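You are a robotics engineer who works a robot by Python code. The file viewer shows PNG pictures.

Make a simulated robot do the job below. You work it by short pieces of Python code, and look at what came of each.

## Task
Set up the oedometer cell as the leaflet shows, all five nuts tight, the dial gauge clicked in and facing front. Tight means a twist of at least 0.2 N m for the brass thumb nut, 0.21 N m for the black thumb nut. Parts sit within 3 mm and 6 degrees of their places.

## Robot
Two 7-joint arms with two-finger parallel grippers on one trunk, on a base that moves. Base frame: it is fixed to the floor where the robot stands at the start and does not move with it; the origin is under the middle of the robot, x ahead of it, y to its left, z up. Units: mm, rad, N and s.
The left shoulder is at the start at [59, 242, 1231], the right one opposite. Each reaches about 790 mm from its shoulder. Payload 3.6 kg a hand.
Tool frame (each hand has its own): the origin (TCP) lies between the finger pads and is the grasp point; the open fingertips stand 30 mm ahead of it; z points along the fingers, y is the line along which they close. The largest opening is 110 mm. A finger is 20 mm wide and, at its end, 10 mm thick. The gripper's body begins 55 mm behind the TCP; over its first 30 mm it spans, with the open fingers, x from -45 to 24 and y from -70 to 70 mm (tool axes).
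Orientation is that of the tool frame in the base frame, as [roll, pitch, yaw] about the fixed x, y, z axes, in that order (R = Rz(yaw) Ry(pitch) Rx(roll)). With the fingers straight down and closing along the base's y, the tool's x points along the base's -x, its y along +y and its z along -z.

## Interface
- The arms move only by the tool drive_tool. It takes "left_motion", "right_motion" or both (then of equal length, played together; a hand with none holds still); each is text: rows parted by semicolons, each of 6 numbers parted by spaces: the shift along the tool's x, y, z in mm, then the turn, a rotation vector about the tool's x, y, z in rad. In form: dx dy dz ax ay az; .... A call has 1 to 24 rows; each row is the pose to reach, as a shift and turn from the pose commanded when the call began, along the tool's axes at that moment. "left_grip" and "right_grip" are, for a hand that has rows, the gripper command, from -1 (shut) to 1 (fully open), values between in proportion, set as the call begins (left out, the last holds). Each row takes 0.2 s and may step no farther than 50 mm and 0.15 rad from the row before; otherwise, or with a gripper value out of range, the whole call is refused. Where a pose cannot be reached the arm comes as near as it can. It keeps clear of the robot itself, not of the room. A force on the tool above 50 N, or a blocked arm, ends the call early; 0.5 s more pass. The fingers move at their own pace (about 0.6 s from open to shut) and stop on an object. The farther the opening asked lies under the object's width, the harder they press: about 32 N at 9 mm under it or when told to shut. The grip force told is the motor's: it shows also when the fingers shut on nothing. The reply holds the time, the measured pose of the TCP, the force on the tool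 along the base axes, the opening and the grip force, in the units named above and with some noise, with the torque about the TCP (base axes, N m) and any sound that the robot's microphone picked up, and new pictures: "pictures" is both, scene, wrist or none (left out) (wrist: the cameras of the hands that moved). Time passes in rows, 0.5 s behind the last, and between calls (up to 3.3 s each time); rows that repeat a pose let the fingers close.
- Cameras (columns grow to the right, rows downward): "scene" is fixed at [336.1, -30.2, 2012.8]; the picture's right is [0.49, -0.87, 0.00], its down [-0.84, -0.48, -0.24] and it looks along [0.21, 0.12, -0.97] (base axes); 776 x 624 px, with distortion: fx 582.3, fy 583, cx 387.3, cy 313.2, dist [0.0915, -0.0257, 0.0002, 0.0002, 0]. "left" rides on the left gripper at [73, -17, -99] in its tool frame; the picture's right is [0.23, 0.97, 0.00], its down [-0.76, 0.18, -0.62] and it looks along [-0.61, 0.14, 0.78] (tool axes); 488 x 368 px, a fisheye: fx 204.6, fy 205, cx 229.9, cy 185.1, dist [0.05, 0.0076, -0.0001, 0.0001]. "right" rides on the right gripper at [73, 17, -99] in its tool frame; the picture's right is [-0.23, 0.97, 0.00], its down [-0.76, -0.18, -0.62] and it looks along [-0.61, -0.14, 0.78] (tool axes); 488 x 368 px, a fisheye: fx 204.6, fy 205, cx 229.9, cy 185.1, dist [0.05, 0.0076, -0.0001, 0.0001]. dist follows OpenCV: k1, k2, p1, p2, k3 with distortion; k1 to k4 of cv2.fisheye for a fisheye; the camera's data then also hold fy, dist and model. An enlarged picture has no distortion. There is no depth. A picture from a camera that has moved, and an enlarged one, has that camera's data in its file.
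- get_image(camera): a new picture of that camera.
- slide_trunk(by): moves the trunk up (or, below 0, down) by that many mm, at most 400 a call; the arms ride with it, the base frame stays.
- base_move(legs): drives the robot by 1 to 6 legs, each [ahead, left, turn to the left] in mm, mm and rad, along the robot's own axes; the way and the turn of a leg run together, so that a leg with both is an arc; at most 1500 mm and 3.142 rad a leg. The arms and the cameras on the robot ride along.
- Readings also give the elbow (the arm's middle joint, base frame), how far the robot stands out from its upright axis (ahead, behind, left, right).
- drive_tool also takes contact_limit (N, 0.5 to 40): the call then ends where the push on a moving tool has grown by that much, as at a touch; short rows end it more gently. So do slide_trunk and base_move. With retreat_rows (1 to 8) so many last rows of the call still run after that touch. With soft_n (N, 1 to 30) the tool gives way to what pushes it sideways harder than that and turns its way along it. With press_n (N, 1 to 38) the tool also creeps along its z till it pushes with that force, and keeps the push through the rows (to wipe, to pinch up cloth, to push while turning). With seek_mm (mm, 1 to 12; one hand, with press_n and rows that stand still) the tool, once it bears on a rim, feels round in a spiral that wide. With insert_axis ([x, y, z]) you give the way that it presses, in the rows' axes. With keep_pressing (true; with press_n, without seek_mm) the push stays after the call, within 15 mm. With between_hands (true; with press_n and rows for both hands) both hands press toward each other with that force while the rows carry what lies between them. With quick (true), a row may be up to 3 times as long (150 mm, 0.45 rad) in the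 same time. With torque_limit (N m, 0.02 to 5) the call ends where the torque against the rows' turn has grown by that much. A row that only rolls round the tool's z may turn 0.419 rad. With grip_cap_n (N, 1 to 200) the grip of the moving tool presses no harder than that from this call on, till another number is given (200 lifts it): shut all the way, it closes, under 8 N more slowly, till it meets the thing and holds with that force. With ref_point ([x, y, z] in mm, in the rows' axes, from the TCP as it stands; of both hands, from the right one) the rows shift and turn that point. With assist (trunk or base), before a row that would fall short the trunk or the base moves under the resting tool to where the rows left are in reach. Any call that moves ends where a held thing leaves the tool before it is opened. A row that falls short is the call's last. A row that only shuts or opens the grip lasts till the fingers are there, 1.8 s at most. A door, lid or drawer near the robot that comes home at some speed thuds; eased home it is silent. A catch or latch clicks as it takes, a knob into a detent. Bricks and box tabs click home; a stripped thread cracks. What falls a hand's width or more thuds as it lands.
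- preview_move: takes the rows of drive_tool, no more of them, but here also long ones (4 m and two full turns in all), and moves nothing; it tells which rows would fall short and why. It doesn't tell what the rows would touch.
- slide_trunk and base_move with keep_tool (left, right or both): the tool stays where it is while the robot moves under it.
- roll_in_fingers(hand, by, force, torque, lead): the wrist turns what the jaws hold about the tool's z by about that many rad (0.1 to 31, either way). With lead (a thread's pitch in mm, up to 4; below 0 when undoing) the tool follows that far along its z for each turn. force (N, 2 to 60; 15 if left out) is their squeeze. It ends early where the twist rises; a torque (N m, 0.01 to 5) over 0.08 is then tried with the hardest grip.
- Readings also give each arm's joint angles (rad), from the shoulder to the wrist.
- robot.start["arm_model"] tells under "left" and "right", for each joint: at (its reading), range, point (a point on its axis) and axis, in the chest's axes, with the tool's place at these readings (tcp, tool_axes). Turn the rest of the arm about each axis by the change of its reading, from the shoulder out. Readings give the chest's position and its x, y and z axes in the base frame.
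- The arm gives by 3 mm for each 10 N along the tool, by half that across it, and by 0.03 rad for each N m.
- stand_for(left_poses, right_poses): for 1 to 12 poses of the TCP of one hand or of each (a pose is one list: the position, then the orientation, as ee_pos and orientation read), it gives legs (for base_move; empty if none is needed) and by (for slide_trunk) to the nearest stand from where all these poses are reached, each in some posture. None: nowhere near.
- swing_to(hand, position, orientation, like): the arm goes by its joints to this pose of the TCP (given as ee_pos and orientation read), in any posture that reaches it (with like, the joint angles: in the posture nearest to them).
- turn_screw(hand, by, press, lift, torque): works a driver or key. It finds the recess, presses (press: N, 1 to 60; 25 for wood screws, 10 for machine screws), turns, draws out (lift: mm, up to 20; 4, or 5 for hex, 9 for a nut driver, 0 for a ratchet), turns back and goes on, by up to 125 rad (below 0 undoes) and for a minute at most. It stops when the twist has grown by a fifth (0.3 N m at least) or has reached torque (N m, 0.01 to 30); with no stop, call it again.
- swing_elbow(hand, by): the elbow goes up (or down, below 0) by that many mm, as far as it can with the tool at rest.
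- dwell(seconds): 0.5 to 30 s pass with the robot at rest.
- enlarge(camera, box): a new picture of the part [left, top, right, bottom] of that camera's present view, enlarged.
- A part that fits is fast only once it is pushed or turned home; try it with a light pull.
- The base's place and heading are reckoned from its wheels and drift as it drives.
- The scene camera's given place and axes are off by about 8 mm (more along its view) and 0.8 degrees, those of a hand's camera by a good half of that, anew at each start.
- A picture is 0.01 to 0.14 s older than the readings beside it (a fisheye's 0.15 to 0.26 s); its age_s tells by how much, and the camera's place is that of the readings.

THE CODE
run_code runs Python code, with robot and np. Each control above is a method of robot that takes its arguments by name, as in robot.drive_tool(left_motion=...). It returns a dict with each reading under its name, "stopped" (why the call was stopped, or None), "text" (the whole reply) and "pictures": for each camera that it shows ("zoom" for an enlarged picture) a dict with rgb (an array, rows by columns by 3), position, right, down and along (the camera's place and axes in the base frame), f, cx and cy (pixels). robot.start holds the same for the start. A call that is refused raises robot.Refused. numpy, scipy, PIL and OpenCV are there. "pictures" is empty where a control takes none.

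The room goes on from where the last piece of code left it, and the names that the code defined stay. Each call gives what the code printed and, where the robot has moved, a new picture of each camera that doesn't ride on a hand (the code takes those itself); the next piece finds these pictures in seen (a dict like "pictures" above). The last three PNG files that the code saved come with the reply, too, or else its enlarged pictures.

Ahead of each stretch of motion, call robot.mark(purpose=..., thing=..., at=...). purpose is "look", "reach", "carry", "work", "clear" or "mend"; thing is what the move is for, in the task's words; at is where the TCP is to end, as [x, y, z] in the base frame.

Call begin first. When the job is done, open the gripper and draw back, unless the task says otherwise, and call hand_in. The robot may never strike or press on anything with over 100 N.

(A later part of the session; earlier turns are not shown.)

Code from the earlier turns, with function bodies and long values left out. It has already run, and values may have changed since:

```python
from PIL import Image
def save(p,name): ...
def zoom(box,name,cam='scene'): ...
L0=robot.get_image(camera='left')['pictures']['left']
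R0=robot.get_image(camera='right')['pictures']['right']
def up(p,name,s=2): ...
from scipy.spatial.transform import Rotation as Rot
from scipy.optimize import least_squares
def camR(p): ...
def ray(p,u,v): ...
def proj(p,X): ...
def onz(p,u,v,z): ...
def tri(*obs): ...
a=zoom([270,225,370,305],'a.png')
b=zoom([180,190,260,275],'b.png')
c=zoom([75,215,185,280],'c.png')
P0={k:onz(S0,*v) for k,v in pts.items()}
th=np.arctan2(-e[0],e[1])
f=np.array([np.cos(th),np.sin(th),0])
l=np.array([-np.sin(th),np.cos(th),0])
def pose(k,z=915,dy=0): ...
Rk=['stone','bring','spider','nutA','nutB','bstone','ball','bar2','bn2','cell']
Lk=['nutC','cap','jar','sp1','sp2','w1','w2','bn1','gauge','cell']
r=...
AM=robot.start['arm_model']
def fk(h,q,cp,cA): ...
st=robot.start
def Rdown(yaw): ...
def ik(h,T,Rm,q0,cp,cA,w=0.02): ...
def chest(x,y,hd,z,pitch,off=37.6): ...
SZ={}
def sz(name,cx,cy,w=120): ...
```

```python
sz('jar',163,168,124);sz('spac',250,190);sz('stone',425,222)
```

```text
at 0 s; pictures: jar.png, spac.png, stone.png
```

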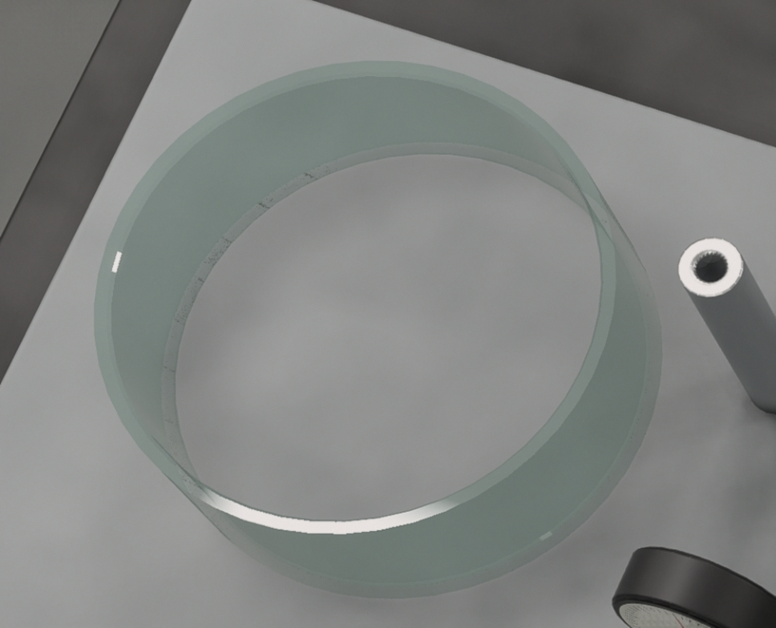

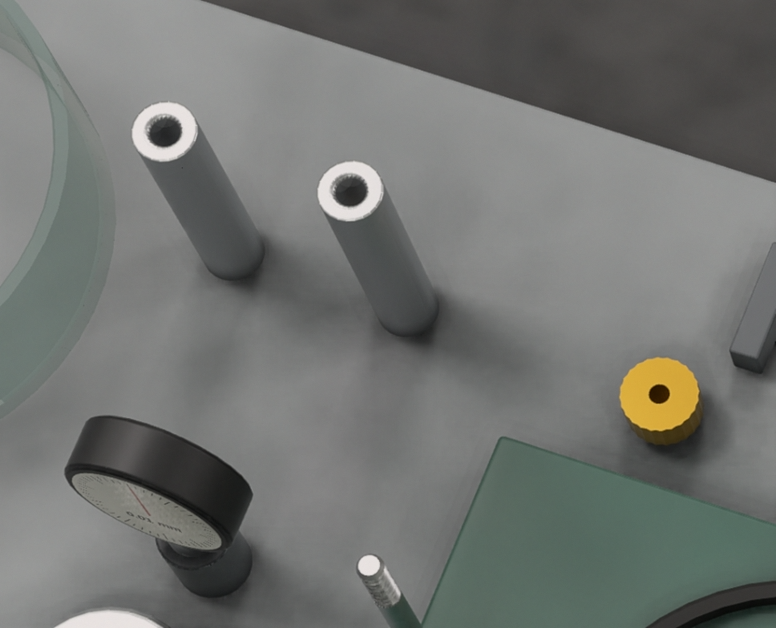

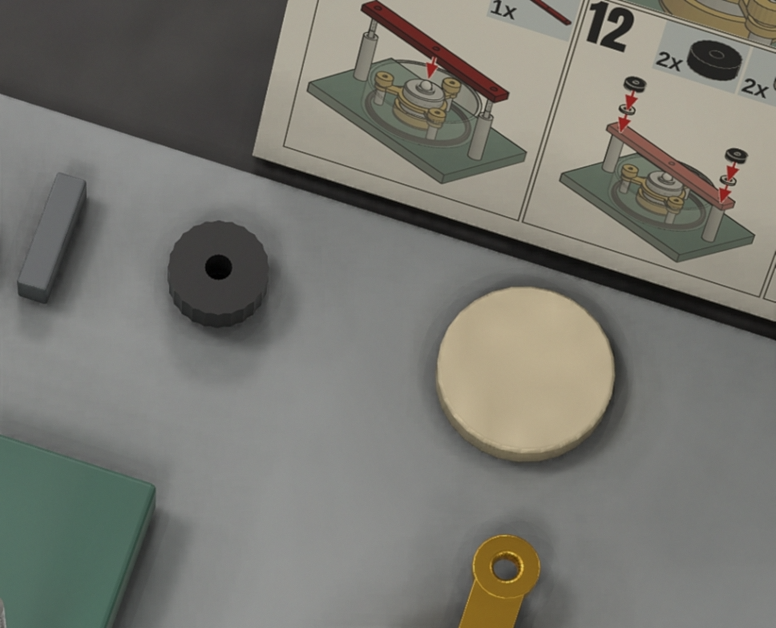

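```python
sz('bar',400,320);sz('bstone',530,370);sz('front',280,280,130)
```

```text
at 0 s; pictures: bar.png, bstone.png, front.png
```

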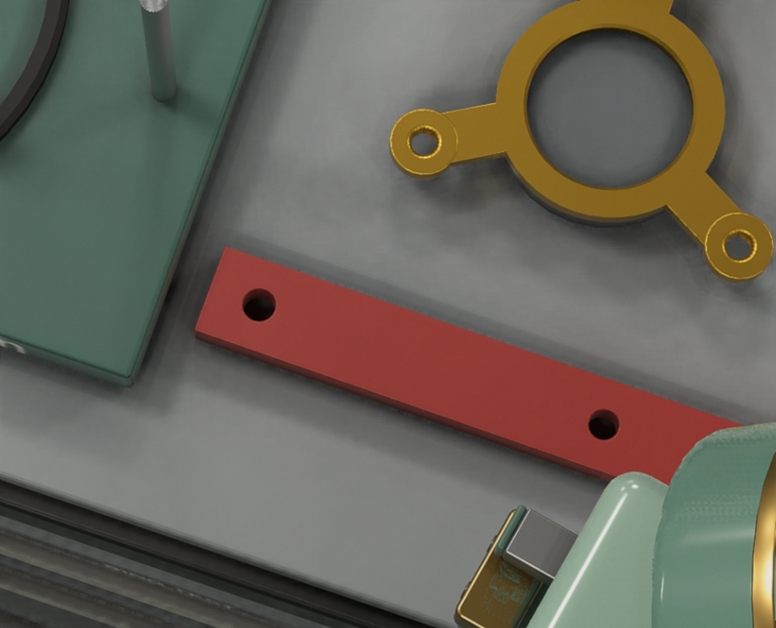

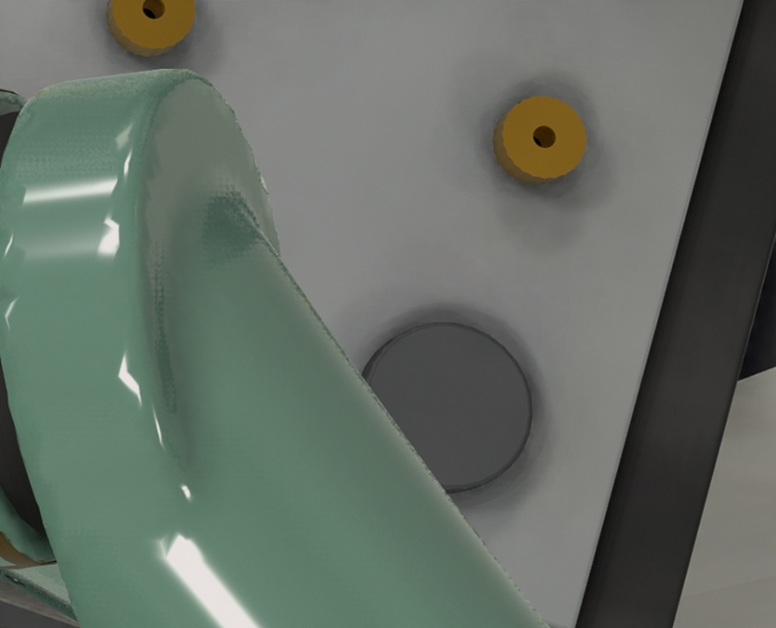

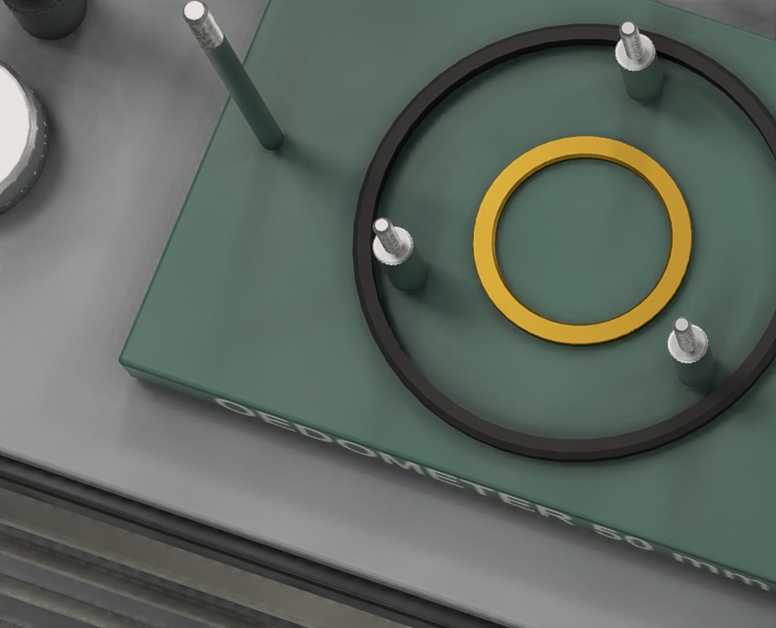

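```python
cell0=np.array([582,283,0])
def rel(v): return np.array([(v-cell0)@f,(v-cell0)@l,v[2]])
for u,v in((125,74),(297,78)): print('cab foot',rel(onz(L0,u,v,0)),rel(onz(L0,u,v,100)))
for u,v in((150,17),(185,20),(215,18)): print('base front',onz(L0,u,v,60),onz(L0,u,v,200))
for u,v in((10,140),(385,143)): print('edge',rel(onz(L0,u,v,878)))
HZ={}
HZ['r0a']=zoom([170,140,260,230],'r0a.png','right')
HZ['r0b']=zoom([250,110,340,200],'r0b.png','right')
HZ['l0a']=zoom([240,150,320,230],'l0a.png','left')
HZ['l0b']=zoom([145,150,235,230],'l0b.png','left')
HZ['l0c']=zoom([300,140,380,200],'l0c.png','left')
W=np.hstack([HZ[k]['rgb'] for k in('r0a','r0b')]); Image.fromarray(W).save('m1.png')
W=np.hstack([HZ[k]['rgb'] for k in('l0a','l0b','l0c')]); Image.fromarray(W).save('m2.png')
bz=zoom([230,440,440,620],'bz.png')
```

```text
cab foot [-149.35 -549.2     0.  ] [-161.95 -498.05  100.  ]
cab foot [-145.16  506.63    0.  ] [-158.09  474.09  100.  ]
base front [ 185.35 -133.7    60.  ] [194.21 -80.71 200.  ]
base front [180.71  60.1   60.  ] [190.11  90.51 200.  ]
base front [143.36 212.62  60.  ] [157.11 225.26 200.  ]
edge [-138.29 -534.36  878.  ]
edge [-150.81  479.38  878.  ]
at 0 s; pictures: m1.png, m2.png, bz.png
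```

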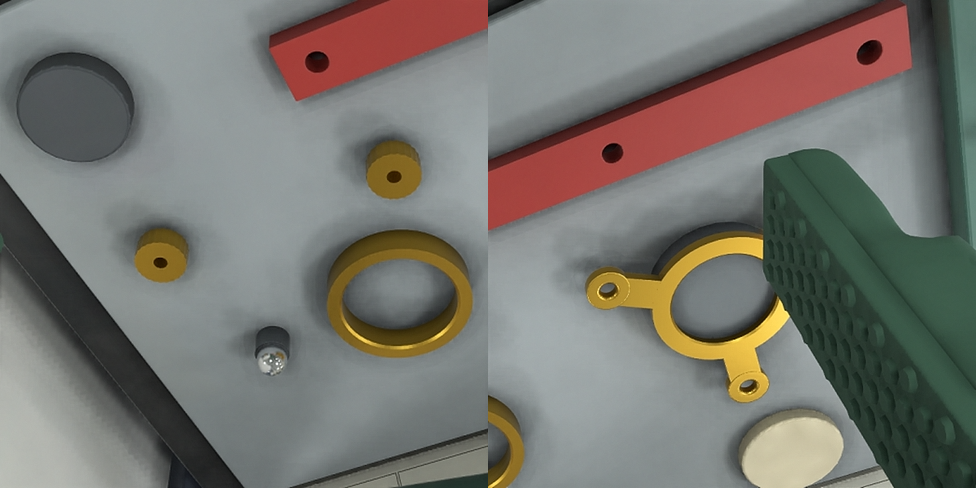

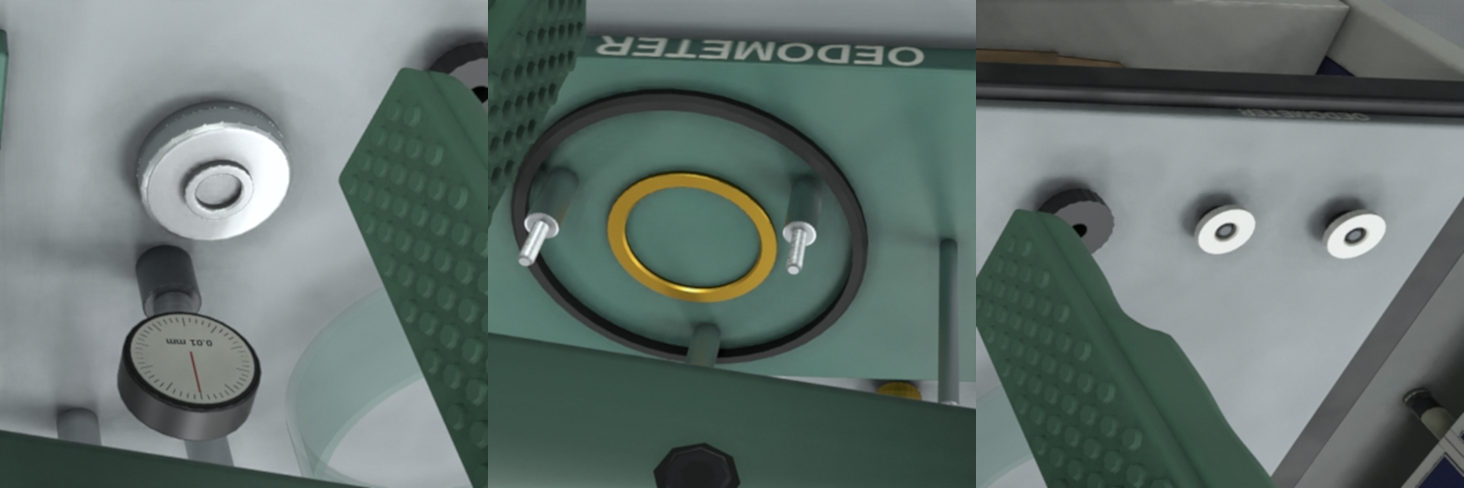

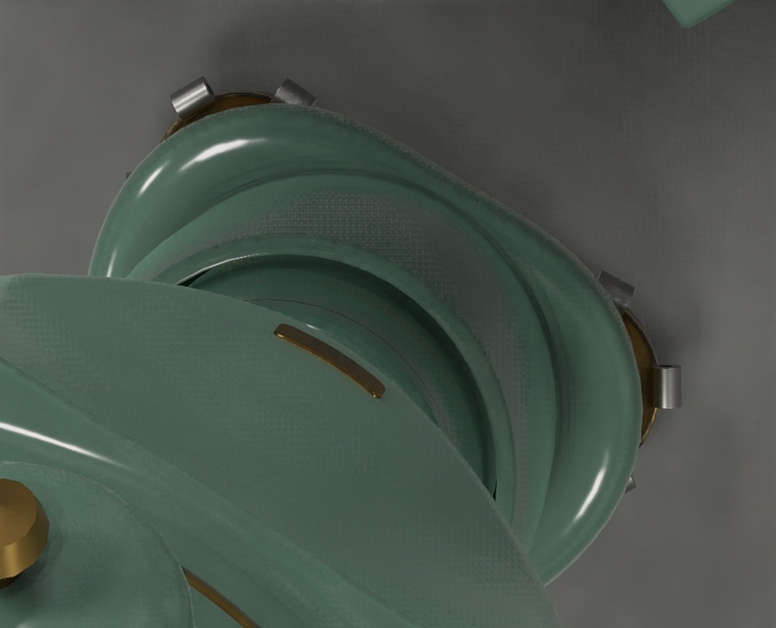

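```python
tgt=cell0-425*f-25*l
x0,y0,h0=robot.start['robot x, y, heading']
dth=th-h0
d=Rot.from_euler('z',-h0).as_matrix()[:2,:2]@(tgt[:2]-[x0,y0])
V=np.array([[np.sin(dth),-(1-np.cos(dth))],[1-np.cos(dth),np.sin(dth)]])/dth
al=np.linalg.solve(V,d); print(tgt,al,dth)
robot.mark(purpose='reach',thing='stand before the oedometer cell',at=[634,196,1209])
r=robot.base_move(legs=[[float(al[0]),float(al[1]),float(dth)]])
print(r['text']); last=r
L1=robot.get_image(camera='left')['pictures']['left']; R1=robot.get_image(camera='right')['pictures']['right']
up(L1,'L1.png');up(R1,'R1.png')
```

```text
[168.74 180.68   0.  ] [185.26 163.65] 0.18095495541487805
t: 2.6
left_ee_pos: [437.2, 577.6, 1162.4]
left_orientation: [-3.14, -0.001, -2.951]
left_force: [0.0, 0.6, 0.2]
left_wrist_torque: [-0.02, 0.06, 0.0]
left_grip_width: 110.1
left_finger_force: 0.0
left_joint angles: [1.674, 1.332, -1.101, 2.229, 2.857, -2.508, 1.943]
left_elbow: [224.2, 739.5, 1242.2]
right_ee_pos: [631.4, 198.4, 1210.2]
right_orientation: [-3.139, -0.001, -2.953]
right_force: [0.5, -0.1, 0.4]
right_wrist_torque: [-0.02, 0.04, -0.01]
right_grip_width: 109.9
right_finger_force: 0.1
right_joint angles: [2.204, 0.368, -1.731, 1.585, -1.723, 1.958, -2.597]
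right_elbow: [546.8, -81.2, 1376.9]
trunk travel left (down, up): [-346.0, 417.0]
robot x, y, heading: [171.2, 181.7, 0.188]
stands out: [513.0, 314.0, 610.0, 391.0]
chest position: [210.2, 189.1, 1232.3]
chest axes: [[0.9763, 0.1864, -0.1104], [-0.1877, 0.9822, -0.0014], [0.1082, 0.0221, 0.9939]]
at 3 s; pictures: scene, L1.png, R1.png
```

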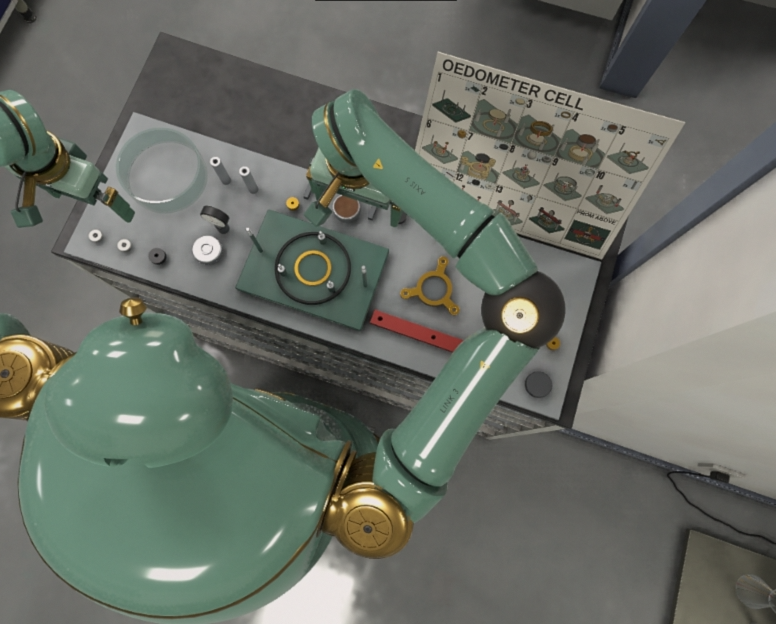

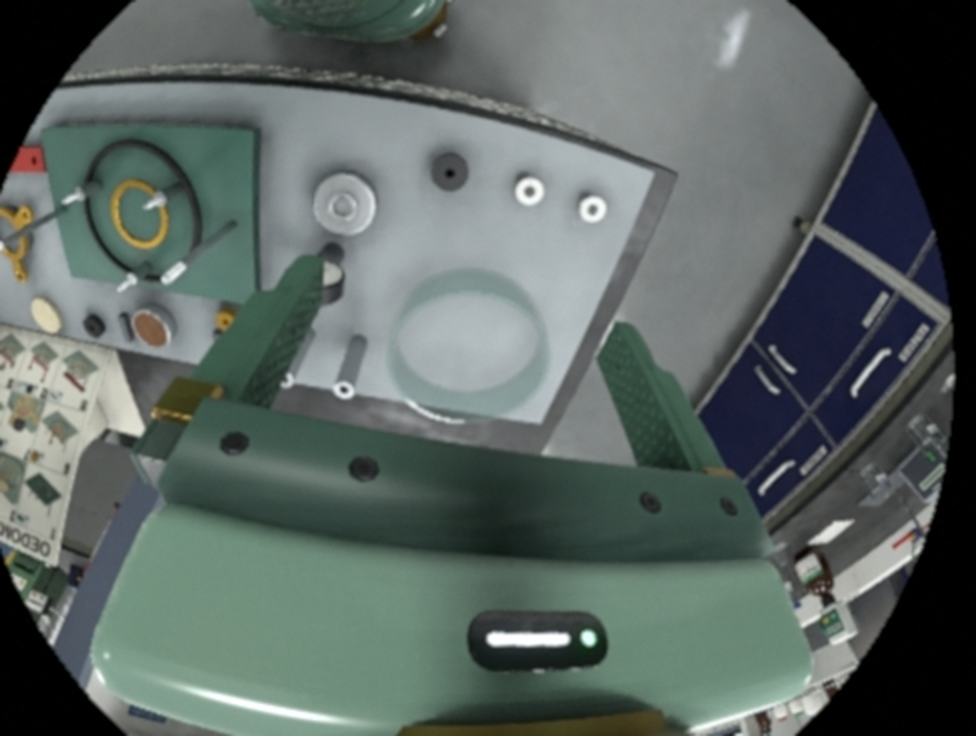

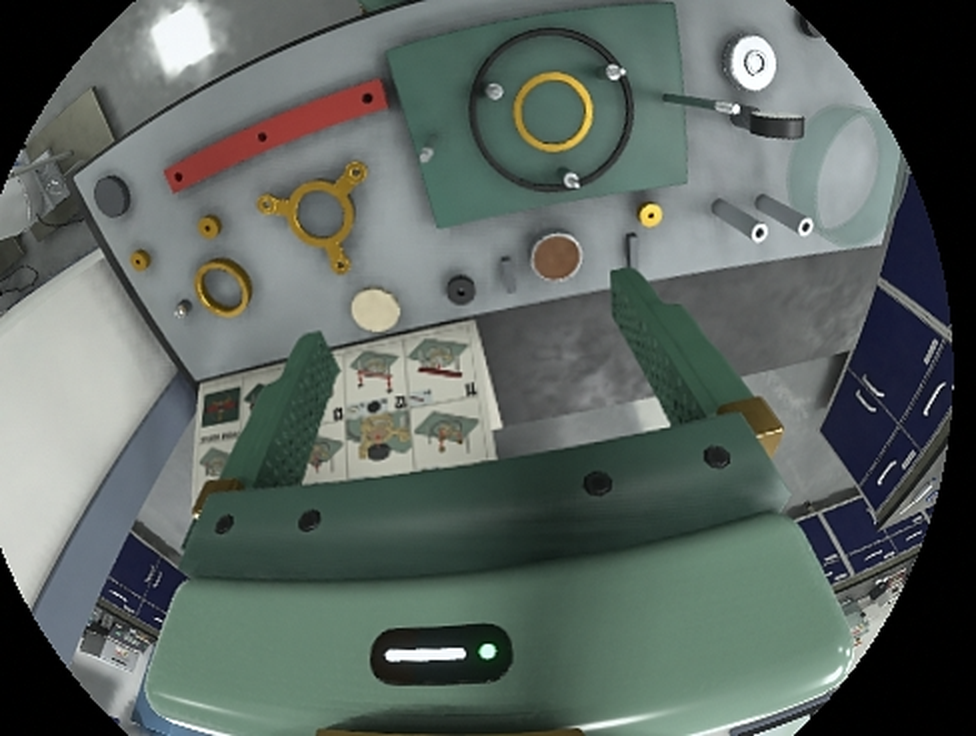

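```python
def look(cam,X,w=80,base=None):
    p=base or robot.get_image(camera=cam)['pictures'][cam]
    u,v=proj(p,X)[0]; H,W=p['rgb'].shape[:2]
    h=w if cam!='scene' else w*0.8
    box=[int(max(0,u-w/2)),int(max(0,v-h/2)),int(min(W,u+w/2)),int(min(H,v+h/2))]
    z=robot.enlarge(camera=cam,box=box)['pictures']['zoom']; z['cam']=cam
    return z
def montage(ps,name,cols=3,s=1):
    ims=[p['rgb'] if isinstance(p,dict) else p for p in ps]
    h=max(i.shape[0] for i in ims);w=max(i.shape[1] for i in ims)
    rows=(len(ims)+cols-1)//cols; M=np.zeros((rows*h,min(cols,len(ims))*w,3),np.uint8)
    for k,i in enumerate(ims): M[k//cols*h:k//cols*h+i.shape[0],k%cols*w:k%cols*w+i.shape[1]]=i
    im=Image.fromarray(M)
    if s!=1: im=im.resize((int(im.width*s),int(im.height*s)),Image.LANCZOS)
    im.save(name)
def zb(cam,box):
    z=robot.enlarge(camera=cam,box=box)['pictures']['zoom']; z['cam']=cam; return z
HZ['r1a']=zb('right',[230,10,325,105]);HZ['r1b']=zb('right',[120,70,200,150]);HZ['r1c']=zb('right',[165,110,255,185])
HZ['r1d']=zb('right',[250,85,340,150]);HZ['r1e']=zb('right',[60,100,130,170]);HZ['r1f']=zb('right',[160,30,230,95])
montage([HZ['r1'+k] for k in 'abcdef'],'m1.png')
HZ['l1a']=zb('left',[120,70,200,150]);HZ['l1b']=zb('left',[210,65,310,125]);HZ['l1c']=zb('left',[190,130,280,215])
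HZ['l1d']=zb('left',[30,70,110,150]);HZ['l1e']=zb('left',[135,150,200,210]);HZ['r1g']=zb('right',[345,15,410,125])
montage([HZ[k] for k in ('l1a','l1b','l1c','l1d','l1e','r1g')],'m2.png')
for k,p in HZ.items(): print(k,p['position'],p['f'],p['cx'],p['cy'])
print(R1['position'],L1['position'])
```

```text
r0a [ 381.   -53.  1309.8] 1070.2 326.1 244.4
r0b [ 381.   -53.  1309.8] 951.0 -93.7 404.0
l0a [ 261.4  321.1 1261.6] 1153.6 -57.3 213.6
l0b [ 261.4  321.1 1261.6] 1043.2 461.4 216.8
l0c [ 261.4  321.1 1261.6] 927.5 -329.2 326.4
r1a [ 555.7  201.8 1309.6] 639.6 39.8 749.0
r1b [ 555.7  201.8 1309.6] 967.6 629.5 656.0
r1c [ 555.7  201.8 1309.6] 1043.2 354.4 448.8
r1d [ 555.7  201.8 1309.6] 914.3 -91.2 585.6
r1e [ 555.7  201.8 1309.6] 845.2 931.0 510.0
r1f [ 555.7  201.8 1309.6] 1023.9 461.3 963.8
l1a [ 368.2  546.  1261.5] 967.6 629.5 656.0
l1b [ 368.2  546.  1261.5] 865.5 93.1 669.4
l1c [ 368.2  546.  1261.5] 1070.2 215.5 313.5
l1d [ 368.2  546.  1261.5] 552.6 849.9 540.9
l1e [ 368.2  546.  1261.5] 1389.8 692.6 281.1
r1g [ 555.7  201.8 1309.6] 269.1 -89.3 576.9
[ 555.7  201.8 1309.6] [ 368.2  546.  1261.5]
at 3 s; pictures: m1.png, m2.png
```

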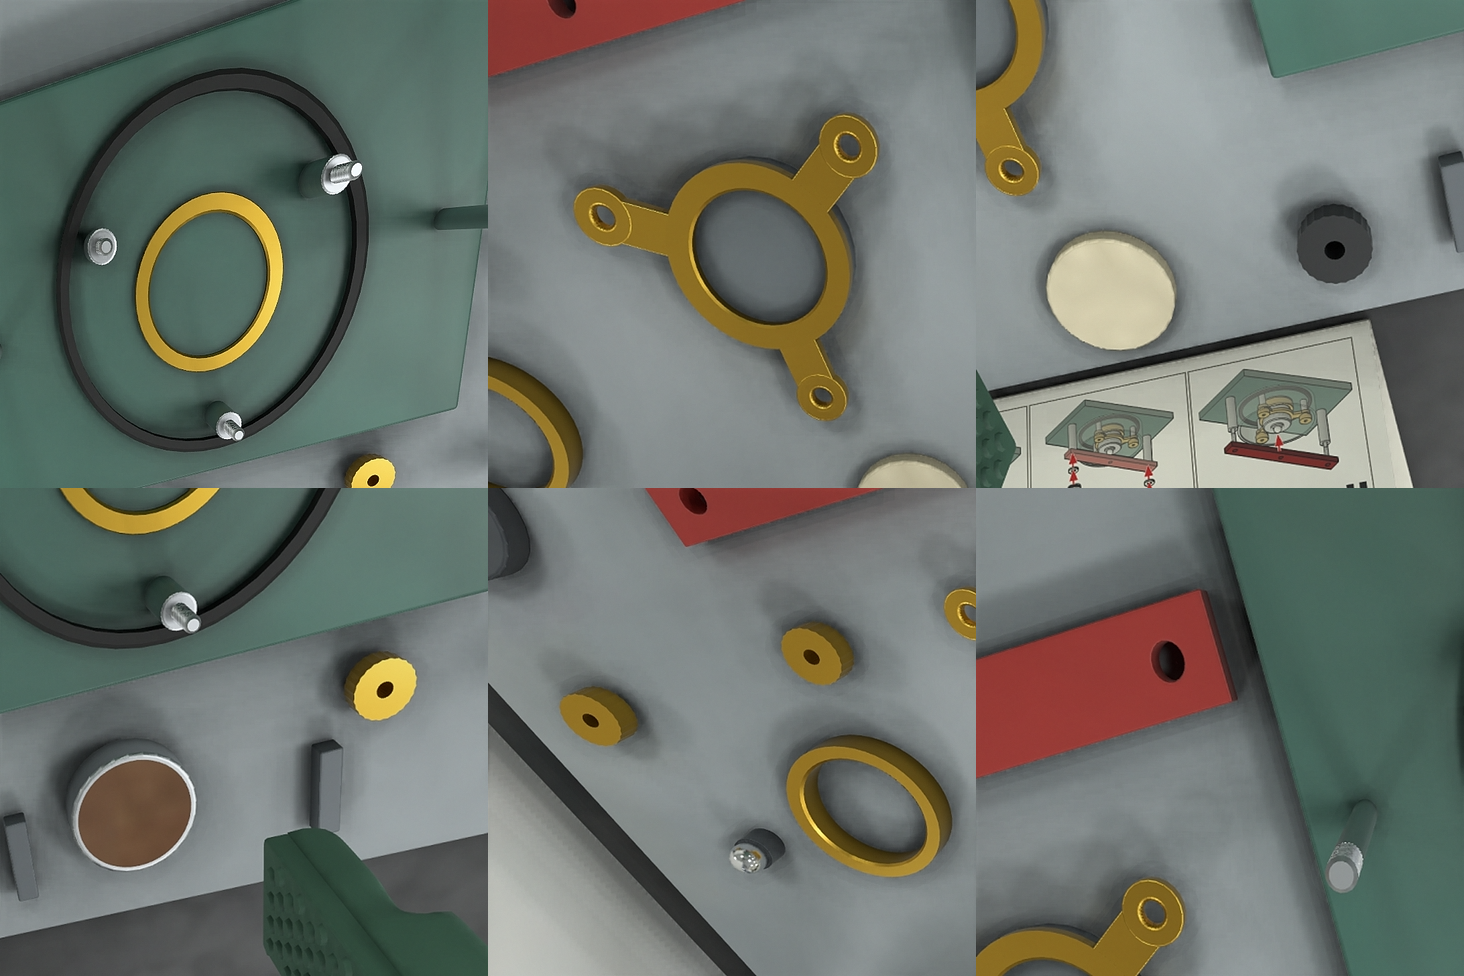

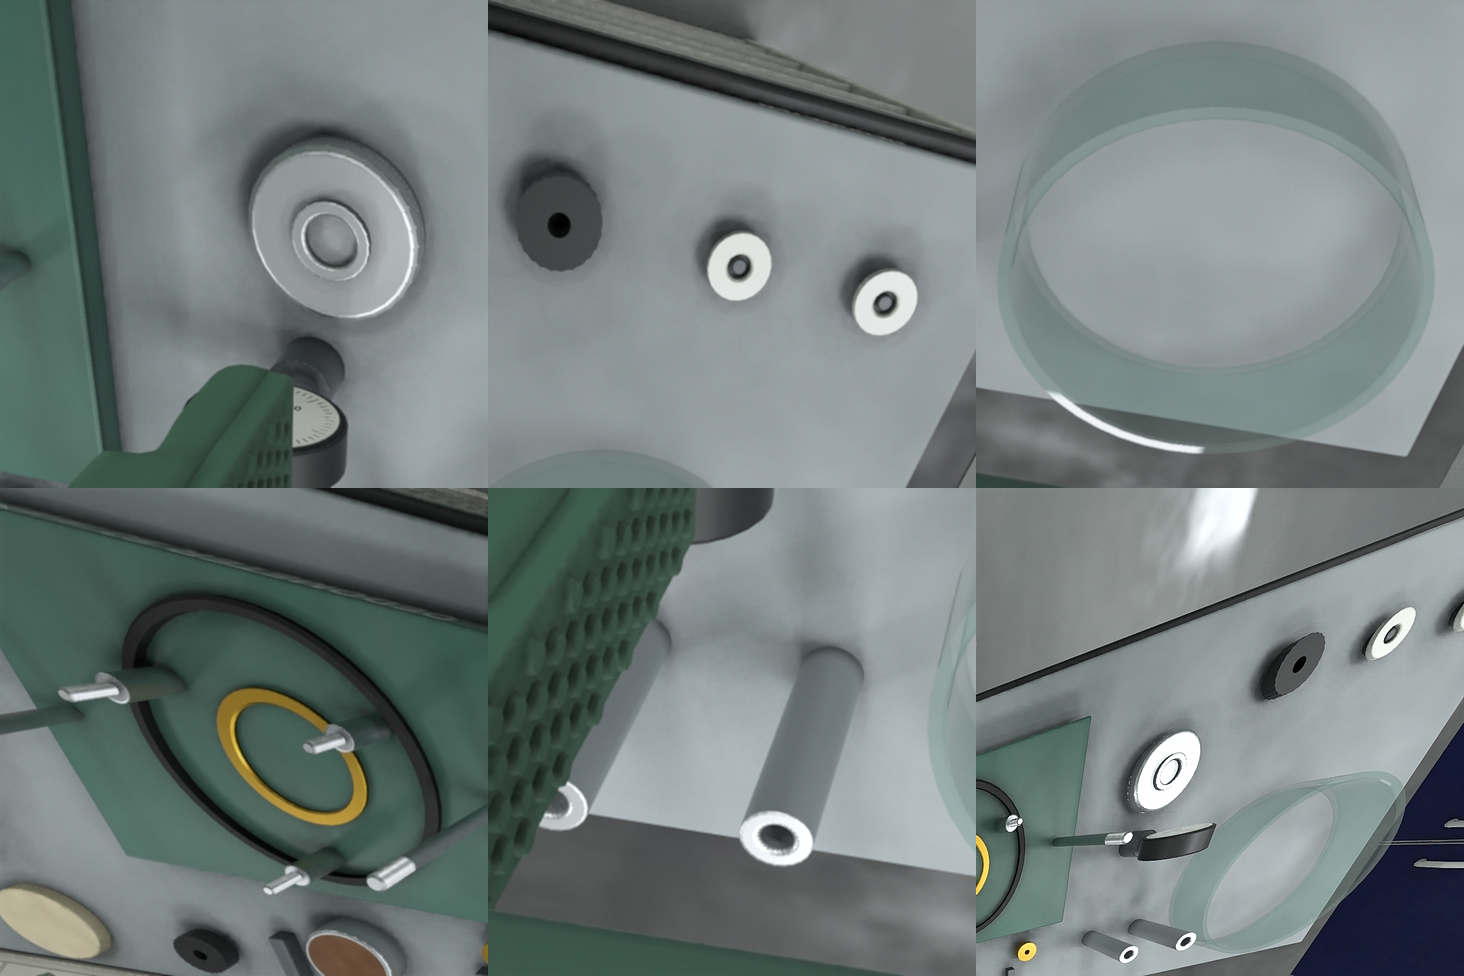

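```python
for k,p in SZ.items(): p['cam']='scene'
for k,p in HZ.items():
    p['cam']='right' if k[0]=='r' else 'left'; p['st0']=k[1]=='0'
OBS=[]
def add(p,off=(0,0),sig=1.2,**kw):
    for k,(u,v) in kw.items(): OBS.append(dict(p=p,k=k,u=u-off[0],v=v-off[1],s=sig))
H=HZ;S=SZ
add(H['r1a'],tFL=(356,170),tFR=(104,247),tB=(237,434),nutC=(373,481),cBL=(456,407))
add(H['r1b'],(488,0),hL=(847,146),hR=(602,216),hB=(822,397))
add(H['r1c'],(976,0),hB=(1011,169),bn2=(1334,250),stone=(1110,294),cBR=(1276,77))
add(H['r1d'],(0,488),tB=(193,624),nutC=(385,689),soil=(135,812))
add(H['r1e'],(488,488),nutA=(811,657),nutB=(590,720),ball=(746,858))
add(H['r1f'],(976,488),bar1=(1168,661),pR=(1341,873),hL=(1152,912))
add(H['l1a'],cap=(331,237))
add(H['l1b'],(488,0),bn1=(559,225),w2=(739,267),w1=(885,303))
add(H['l1d'],(0,488),tFR=(66,695),tFL=(309,747),tB=(268,889),pL=(376,883),bn2=(200,955),cBR=(128,855))
add(H['l1e'],(488,488),sp1=(776,838))
add(H['r1g'],(976,488),bn1=(1299,665),w2=(1392,633),cap=(1168,770),pL=(1128,837),sp2=(1128,954),sp1=(1186,941),nutC=(1027,952),cFL=(1090,716),cBL=(1063,921))
add(S['cell'],tB=(391,62),tFL=(71,316),tFR=(459,444),pR=(723,332))
add(S['gauge'],pL=(589,287),cap=(283,428),cBL=(740,143))
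add(S['wash'],w1=(143,230),w2=(343,297),bn1=(569,370))
add(S['spider'],hB=(461,193),hL=(217,400),hR=(533,504),bar1=(52,563),cBR=(108,112))
add(S['bring'],nutA=(184,366),nutB=(575,495),ball=(580,226))
add(S['soil'],nutC=(75,301),bn2=(708,371),soil=(395,318))
add(S['spac'],sp1=(164,131),sp2=(350,190))
add(S['stone'],stone=(526,369),bn2=(218,267))
add(S['bar'],bar1=(259,305),bar2=(603,425))
add(S['front'],cFL=(120,360))
add(H['r0a'],nutA=(394,177),nutB=(160,263),ball=(271,360))
add(H['r0b'],(488,0),bar2=(612,153),bar1=(869,52),hR=(608,290),hB=(748,386),stone=(792,455))
add(H['l0a'],cap=(218,187))
add(H['l0b'],(488,0),tFR=(526,260),tFL=(794,269))
add(H['l0c'],(976,0),w2=(1226,231),w1=(1355,236))
CAL={'scene':np.zeros(6),'left':np.zeros(6),'right':np.zeros(6),'st0':np.zeros(3)}
def corr(p,cal=None):
    cal=cal or CAL; c=cal[p['cam']]; R=camR(p).T
    pos=np.array(p['position'],float)+R@c[:3]; R=R@Rot.from_rotvec(c[3:]).as_matrix()
    if p.get('st0'):
        s=cal['st0']; Z=Rot.from_euler('z',s[2]).as_matrix(); pos=Z@pos+[s[0],s[1],0]; R=Z@R
    q=dict(p); q.update(position=pos,right=R[:,0],down=R[:,1],along=R[:,2]); return q
PT={}
SAMEZ=[('tFL','tFR','tB'),('pL','pR'),('hL','hR','hB'),('nutA','nutB','nutC'),('bn1','bn2'),('w1','w2'),('sp1','sp2'),('bar1','bar2'),('cFL','cBL','cBR')]
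EXTRA=[]
def BA(verbose=True):
    ks=sorted({o['k'] for o in OBS}); ks=[k for k in ks if sum(o['k']==k for o in OBS)>1]
    for k in ks:
        if k not in PT: PT[k]=tri(*[(corr(o['p']),o['u'],o['v']) for o in OBS if o['k']==k])[0]
    obs=[o for o in OBS if o['k'] in ks]; ix={k:i for i,k in enumerate(ks)}
    R0_=np.array([camR(o['p']).T for o in obs]); C0=np.array([o['p']['position'] for o in obs],float)
    ci=np.array([['scene','left','right'].index(o['p']['cam']) for o in obs]); s0=np.array([bool(o['p'].get('st0')) for o in obs])
    pi=np.array([ix[o['k']] for o in obs]); F=np.array([o['p']['f'] for o in obs]); sg=np.array([o['s'] for o in obs])
    uv=np.array([[o['u']-o['p']['cx'],o['v']-o['p']['cy']] for o in obs])
    pri=np.r_[[8,8,12],[.014]*3,[4.5]*3,[.008]*3,[4.5]*3,[.008]*3,[6,6,.01]]
    def res(x,raw=False):
        c=x[:18].reshape(3,6); s=x[18:21]; X=x[21:].reshape(-1,3)
        dR=Rot.from_rotvec(c[:,3:]).as_matrix()
        pos=C0+np.einsum('nij,nj->ni',R0_,c[ci,:3]); R=R0_@dR[ci]
        Z=Rot.from_euler('z',s[2]).as_matrix()
        pos[s0]=pos[s0]@Z.T+[s[0],s[1],0]; R[s0]=Z@R[s0]
        cc=np.einsum('nji,nj->ni',R,X[pi]-pos); e=cc[:,:2]/cc[:,2:]*F[:,None]-uv
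        if raw: return e
        ex=[(X[ix[g[0]],2]-X[ix[k],2])/0.15 for g in SAMEZ for k in g[1:] if k in ix and g[0] in ix]
        for fn in EXTRA: ex+=list(fn(c,{k:X[i] for k,i in ix.items()}))
        return np.r_[(e/sg[:,None]).ravel(),x[:21]/pri,ex]
    x0=np.r_[CAL['scene'],CAL['left'],CAL['right'],CAL['st0'],np.array([PT[k] for k in ks]).ravel()]
    s=least_squares(res,x0,x_scale=np.r_[pri,np.ones(3*len(ks))],loss='soft_l1',f_scale=2)
    x=s.x; sd=np.sqrt(np.diag(np.linalg.inv(s.jac.T@s.jac)))
    for i,n in enumerate(('scene','left','right')): CAL[n]=x[6*i:6*i+6]
    CAL['st0']=x[18:21]
    for k in ks: PT[k]=x[21+3*ix[k]:24+3*ix[k]]
    e=res(x,True); print('rms px',np.sqrt((e**2).mean()),'n',len(obs))
    for i,n in enumerate(('scene','left','right')): print(n,CAL[n][:3],CAL[n][3:]*1000,'sd',sd[6*i:6*i+3],sd[6*i+3:6*i+6]*1000)
    print('st0',CAL['st0'])
    for o,ee in zip(obs,e):
        if np.hypot(*ee)>2.5*o['s']: print('  out',o['k'],o['p']['cam'],o['p']['position'],ee)
    if verbose:
        for k in ks: print(k,PT[k],'sd',sd[21+3*ix[k]:24+3*ix[k]])
BA()
```

```text
rms px 0.5835011805235866 n 82
scene [ -8.38  -4.16 -14.58] [ -8.26   1.77 -11.64] sd [4.87 4.2  8.75] [2.87 3.14 4.95]
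left [-1.6   1.    1.73] [-8.27  4.18 -0.92] sd [3.83 3.27 3.3 ] [3.27 3.39 4.16]
right [-1.7  -2.41 -0.23] [3.32 3.67 6.57] sd [3.46 3.34 3.27] [2.72 3.6  4.14]
st0 [1.51 1.42 0.01]
  out cap scene [ 336.1  -30.2 2012.8] [0.48 3.98]
ball [ 756.82 -163.06  909.73] sd [5.35 6.5  5.47]
bar1 [554.57 117.63 903.02] sd [3.66 4.03 5.42]
bar2 [575.06   8.21 903.03] sd [3.95 4.84 5.42]
bn1 [440.45 568.16 908.03] sd [3.45 3.93 5.39]
bn2 [761.9  194.57 908.03] sd [4.89 3.9  5.39]
cBL [635.04 430.32 911.27] sd [3.91 3.46 5.37]
cBR [686.9  175.06 911.25] sd [4.32 3.86 5.37]
cFL [462.72 395.78 911.26] sd [3.29 3.24 5.37]
cap [501.55 491.58 910.26] sd [3.42 3.51 5.36]
hB [719.69  66.62 909.42] sd [4.64 4.58 5.36]
hL [623.31  98.98 909.43] sd [3.98 4.22 5.36]
hR [643.29  -0.7  909.43] sd [4.27 4.98 5.36]
nutA [658.23 -79.7  908.55] sd [4.53 5.63 5.41]
nutB [ 682.09 -198.81  908.55] sd [4.97 6.74 5.41]
nutC [673.57 396.65 908.55] sd [4.09 3.53 5.41]
pL [ 552.83  394.51 1027.  ] sd [3.39 3.21 4.39]
pR [ 596.37  176.27 1027.  ] sd [3.67 3.67 4.4 ]
soil [728.69 301.48 894.74] sd [ 5.66  4.24 10.32]
sp1 [650.66 548.2  973.  ] sd [4.06 3.92 4.86]
sp2 [662.84 488.73 972.99] sd [4.08 3.67 4.87]
stone [783.91  93.87 900.14] sd [5.11 4.52 5.57]
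tB [632.07 296.67 963.37] sd [3.83 3.32 4.87]
tFL [535.9  329.53 963.37] sd [3.37 3.17 4.87]
tFR [556.03 229.85 963.36] sd [3.5  3.41 4.87]
w1 [414.57 696.83 903.46] sd [3.73 4.85 5.48]
w2 [426.53 637.28 903.46] sd [3.59 4.39 5.48]
at 3 s; pictures: none, as the robot has not moved
```

```python
FZ={}
FZ['rA']=zb('right',[125,155,190,240]);FZ['rB']=zb('right',[290,125,365,205])
FZ['lA']=zb('left',[110,118,185,200]);FZ['lB']=zb('left',[288,152,362,230])
def Rm(o): return Rot.from_euler('xyz',o).as_matrix()
for h,p in(('right',R1),('left',L1)):
    Rt=Rm(last[h+'_orientation']); print(h,Rt.T@(p['position']-np.array(last[h+'_ee_pos'])),Rt.T@camR(p).T)
np.set_printoptions(precision=4)
for h,p in(('right',R0),('left',L0)):
    Rt=Rm(robot.start[h+'_orientation']); print(h,Rt.T@(p['position']-np.array(robot.start[h+'_ee_pos'])),Rt.T@camR(p).T)
np.set_printoptions(precision=2)
montage([FZ['rA'],FZ['rB']],'m1.png',s=1.5);montage([FZ['lA'],FZ['lB']],'m2.png',s=1.5)
```

```text
right [ 73.82  17.27 -99.37] [[-0.23 -0.76 -0.61]
 [ 0.97 -0.18 -0.14]
 [-0.   -0.62  0.78]]
left [ 73.84 -18.11 -99.  ] [[ 0.23 -0.76 -0.61]
 [ 0.97  0.18  0.14]
 [ 0.   -0.62  0.78]]
right [  74.1905   17.4036 -100.7156] [[-0.227  -0.7615 -0.6071]
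 [ 0.9739 -0.1762 -0.1432]
 [ 0.002  -0.6238  0.7816]]
left [ 75.142  -16.0471 -98.1095] [[ 0.2266 -0.7611 -0.6078]
 [ 0.974   0.1784  0.1397]
 [ 0.0021 -0.6236  0.7817]]
at 3 s; pictures: m1.png, m2.png
```

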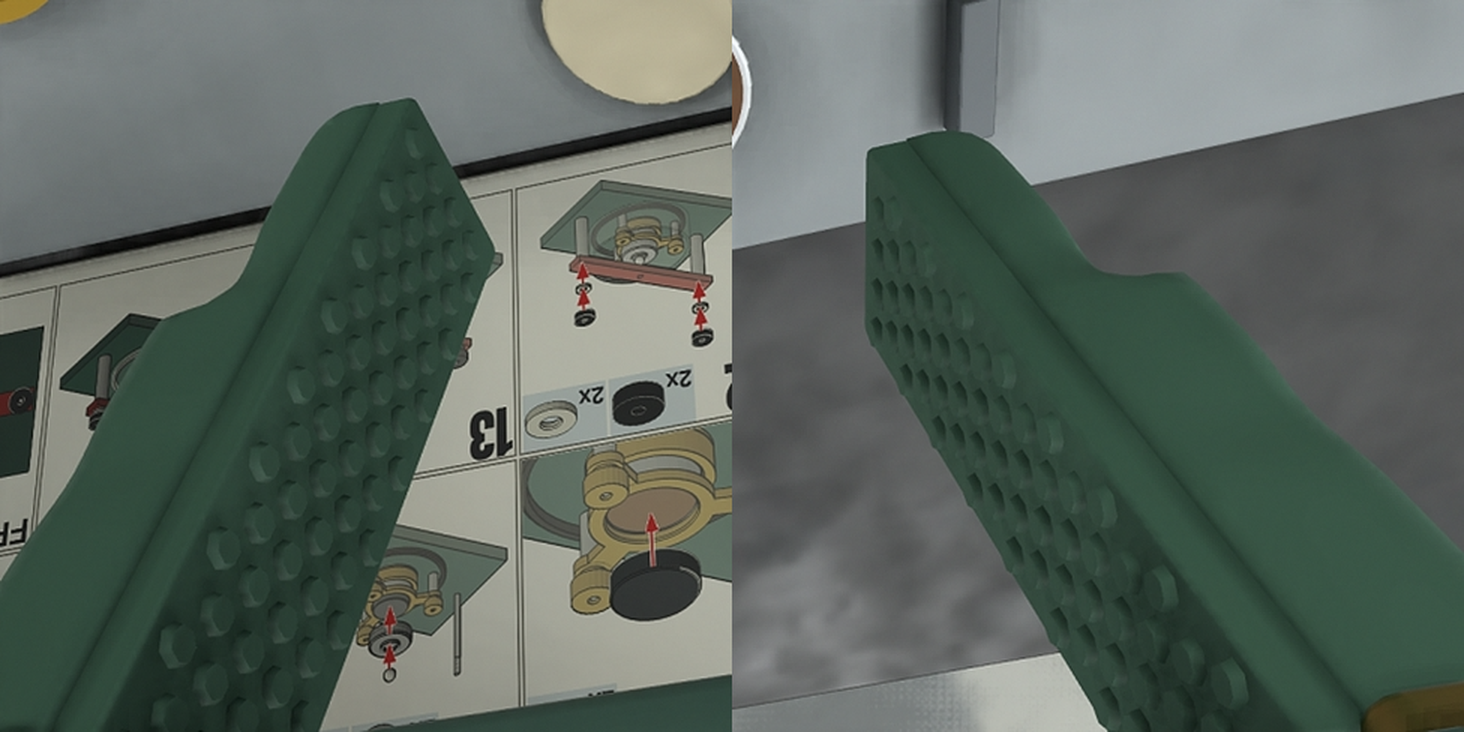

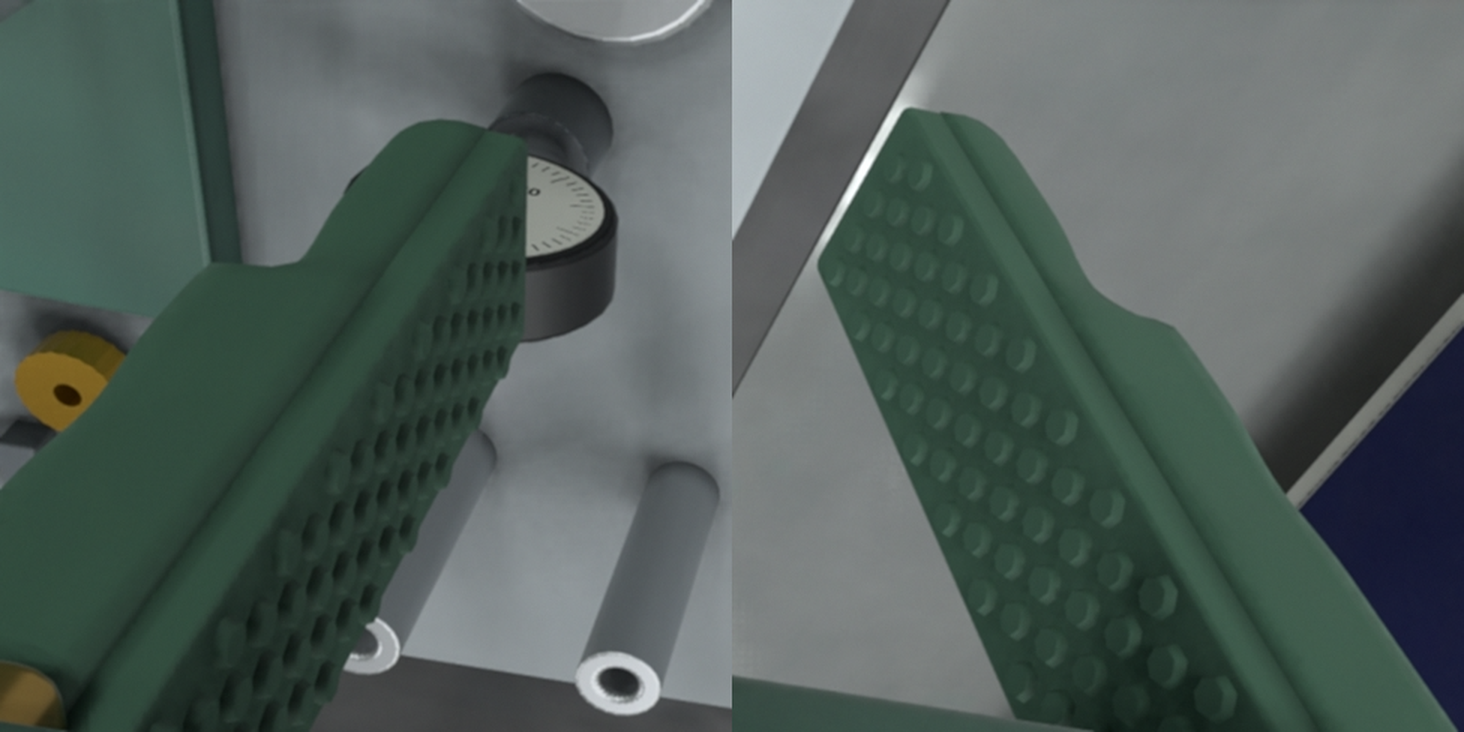

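```python
def mount(h):
    s=1 if h=='right' else -1
    al=np.array([-0.6074,-0.1415*s,0.7817]); al/=np.linalg.norm(al)
    rt=np.cross(al,[0,0,1.]); rt/=np.linalg.norm(rt); rt*=np.sign(rt[1])
    return np.array([73.3,17.05*s,-99.]),np.array([rt,np.cross(al,rt),al]).T
def tool_of(p):
    mp,mR=mount(p['cam']); Rt=camR(p).T@mR.T
    return np.array(p['position'])-Rt@mp,Rt
def proj_tool(p,Xt,c=None):
    mp,mR=mount(p['cam']); c=CAL[p['cam']] if c is None else c
    pos=mp+mR@c[:3]; R=mR@Rot.from_rotvec(c[3:]).as_matrix()
    cc=(np.atleast_2d(Xt)-pos)@R
    return cc[:,:2]/cc[:,2:]*p['f']+[p['cx'],p['cy']]
FO=[(FZ['rA'],(10,-55,30),(413,98)),(FZ['rA'],(-10,-55,30),(496,252)),(FZ['rB'],(10,55,30),(867-732,149)),(FZ['rB'],(-10,55,30),(866-732,330)),
    (FZ['lA'],(10,-55,30),(526,140)),(FZ['lA'],(-10,-55,30),(524,330)),(FZ['lB'],(10,55,30),(905-732,107)),(FZ['lB'],(-10,55,30),(818-732,264))]
for p,X,uv in FO:
    uv=(np.array(uv)+.5)/1.5-.5
    print(p['cam'],X,uv,proj_tool(p,X,np.zeros(6))[0]-uv,proj_tool(p,X)[0]-uv,p['f'])
print(tool_of(H['r1a']),tool_of(H['l1a']))
```

```text
right (10, -55, 30) [275.17  65.17] [-22.01 -33.92] [-14.29 -10.47] 1071.5
right (-10, -55, 30) [330.5  167.83] [-17.2  -25.15] [-9.79 -3.46] 1071.5
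right (10, 55, 30) [89.83 99.17] [ -5.92 -35.42] [ -0.07 -15.  ] 1030.2
right (-10, 55, 30) [ 89.17 219.83] [ -6.09 -23.75] [-0.23 -5.48] 1030.2
left (10, -55, 30) [350.5   93.17] [-37.94  -3.37] [-36.26 -26.12] 1070.2
left (-10, -55, 30) [349.17 219.83] [-35.74   7.44] [-34.37 -11.85] 1070.2
left (10, 55, 30) [115.17  71.17] [-26.15  -3.67] [-14.36 -21.03] 1075.7
left (-10, 55, 30) [ 57.17 175.83] [-28.54   3.54] [-18.94 -12.01] 1075.7
(array([ 630.76,  198.55, 1210.51]), array([[-0.98, -0.19, -0.  ],
       [-0.19,  0.98, -0.  ],
       [ 0.  , -0.  , -1.  ]])) (array([ 436.84,  576.24, 1162.31]), array([[-0.98, -0.19, -0.  ],
       [-0.19,  0.98, -0.  ],
       [ 0.  , -0.  , -1.  ]]))
at 3 s; pictures: none, as the robot has not moved
```

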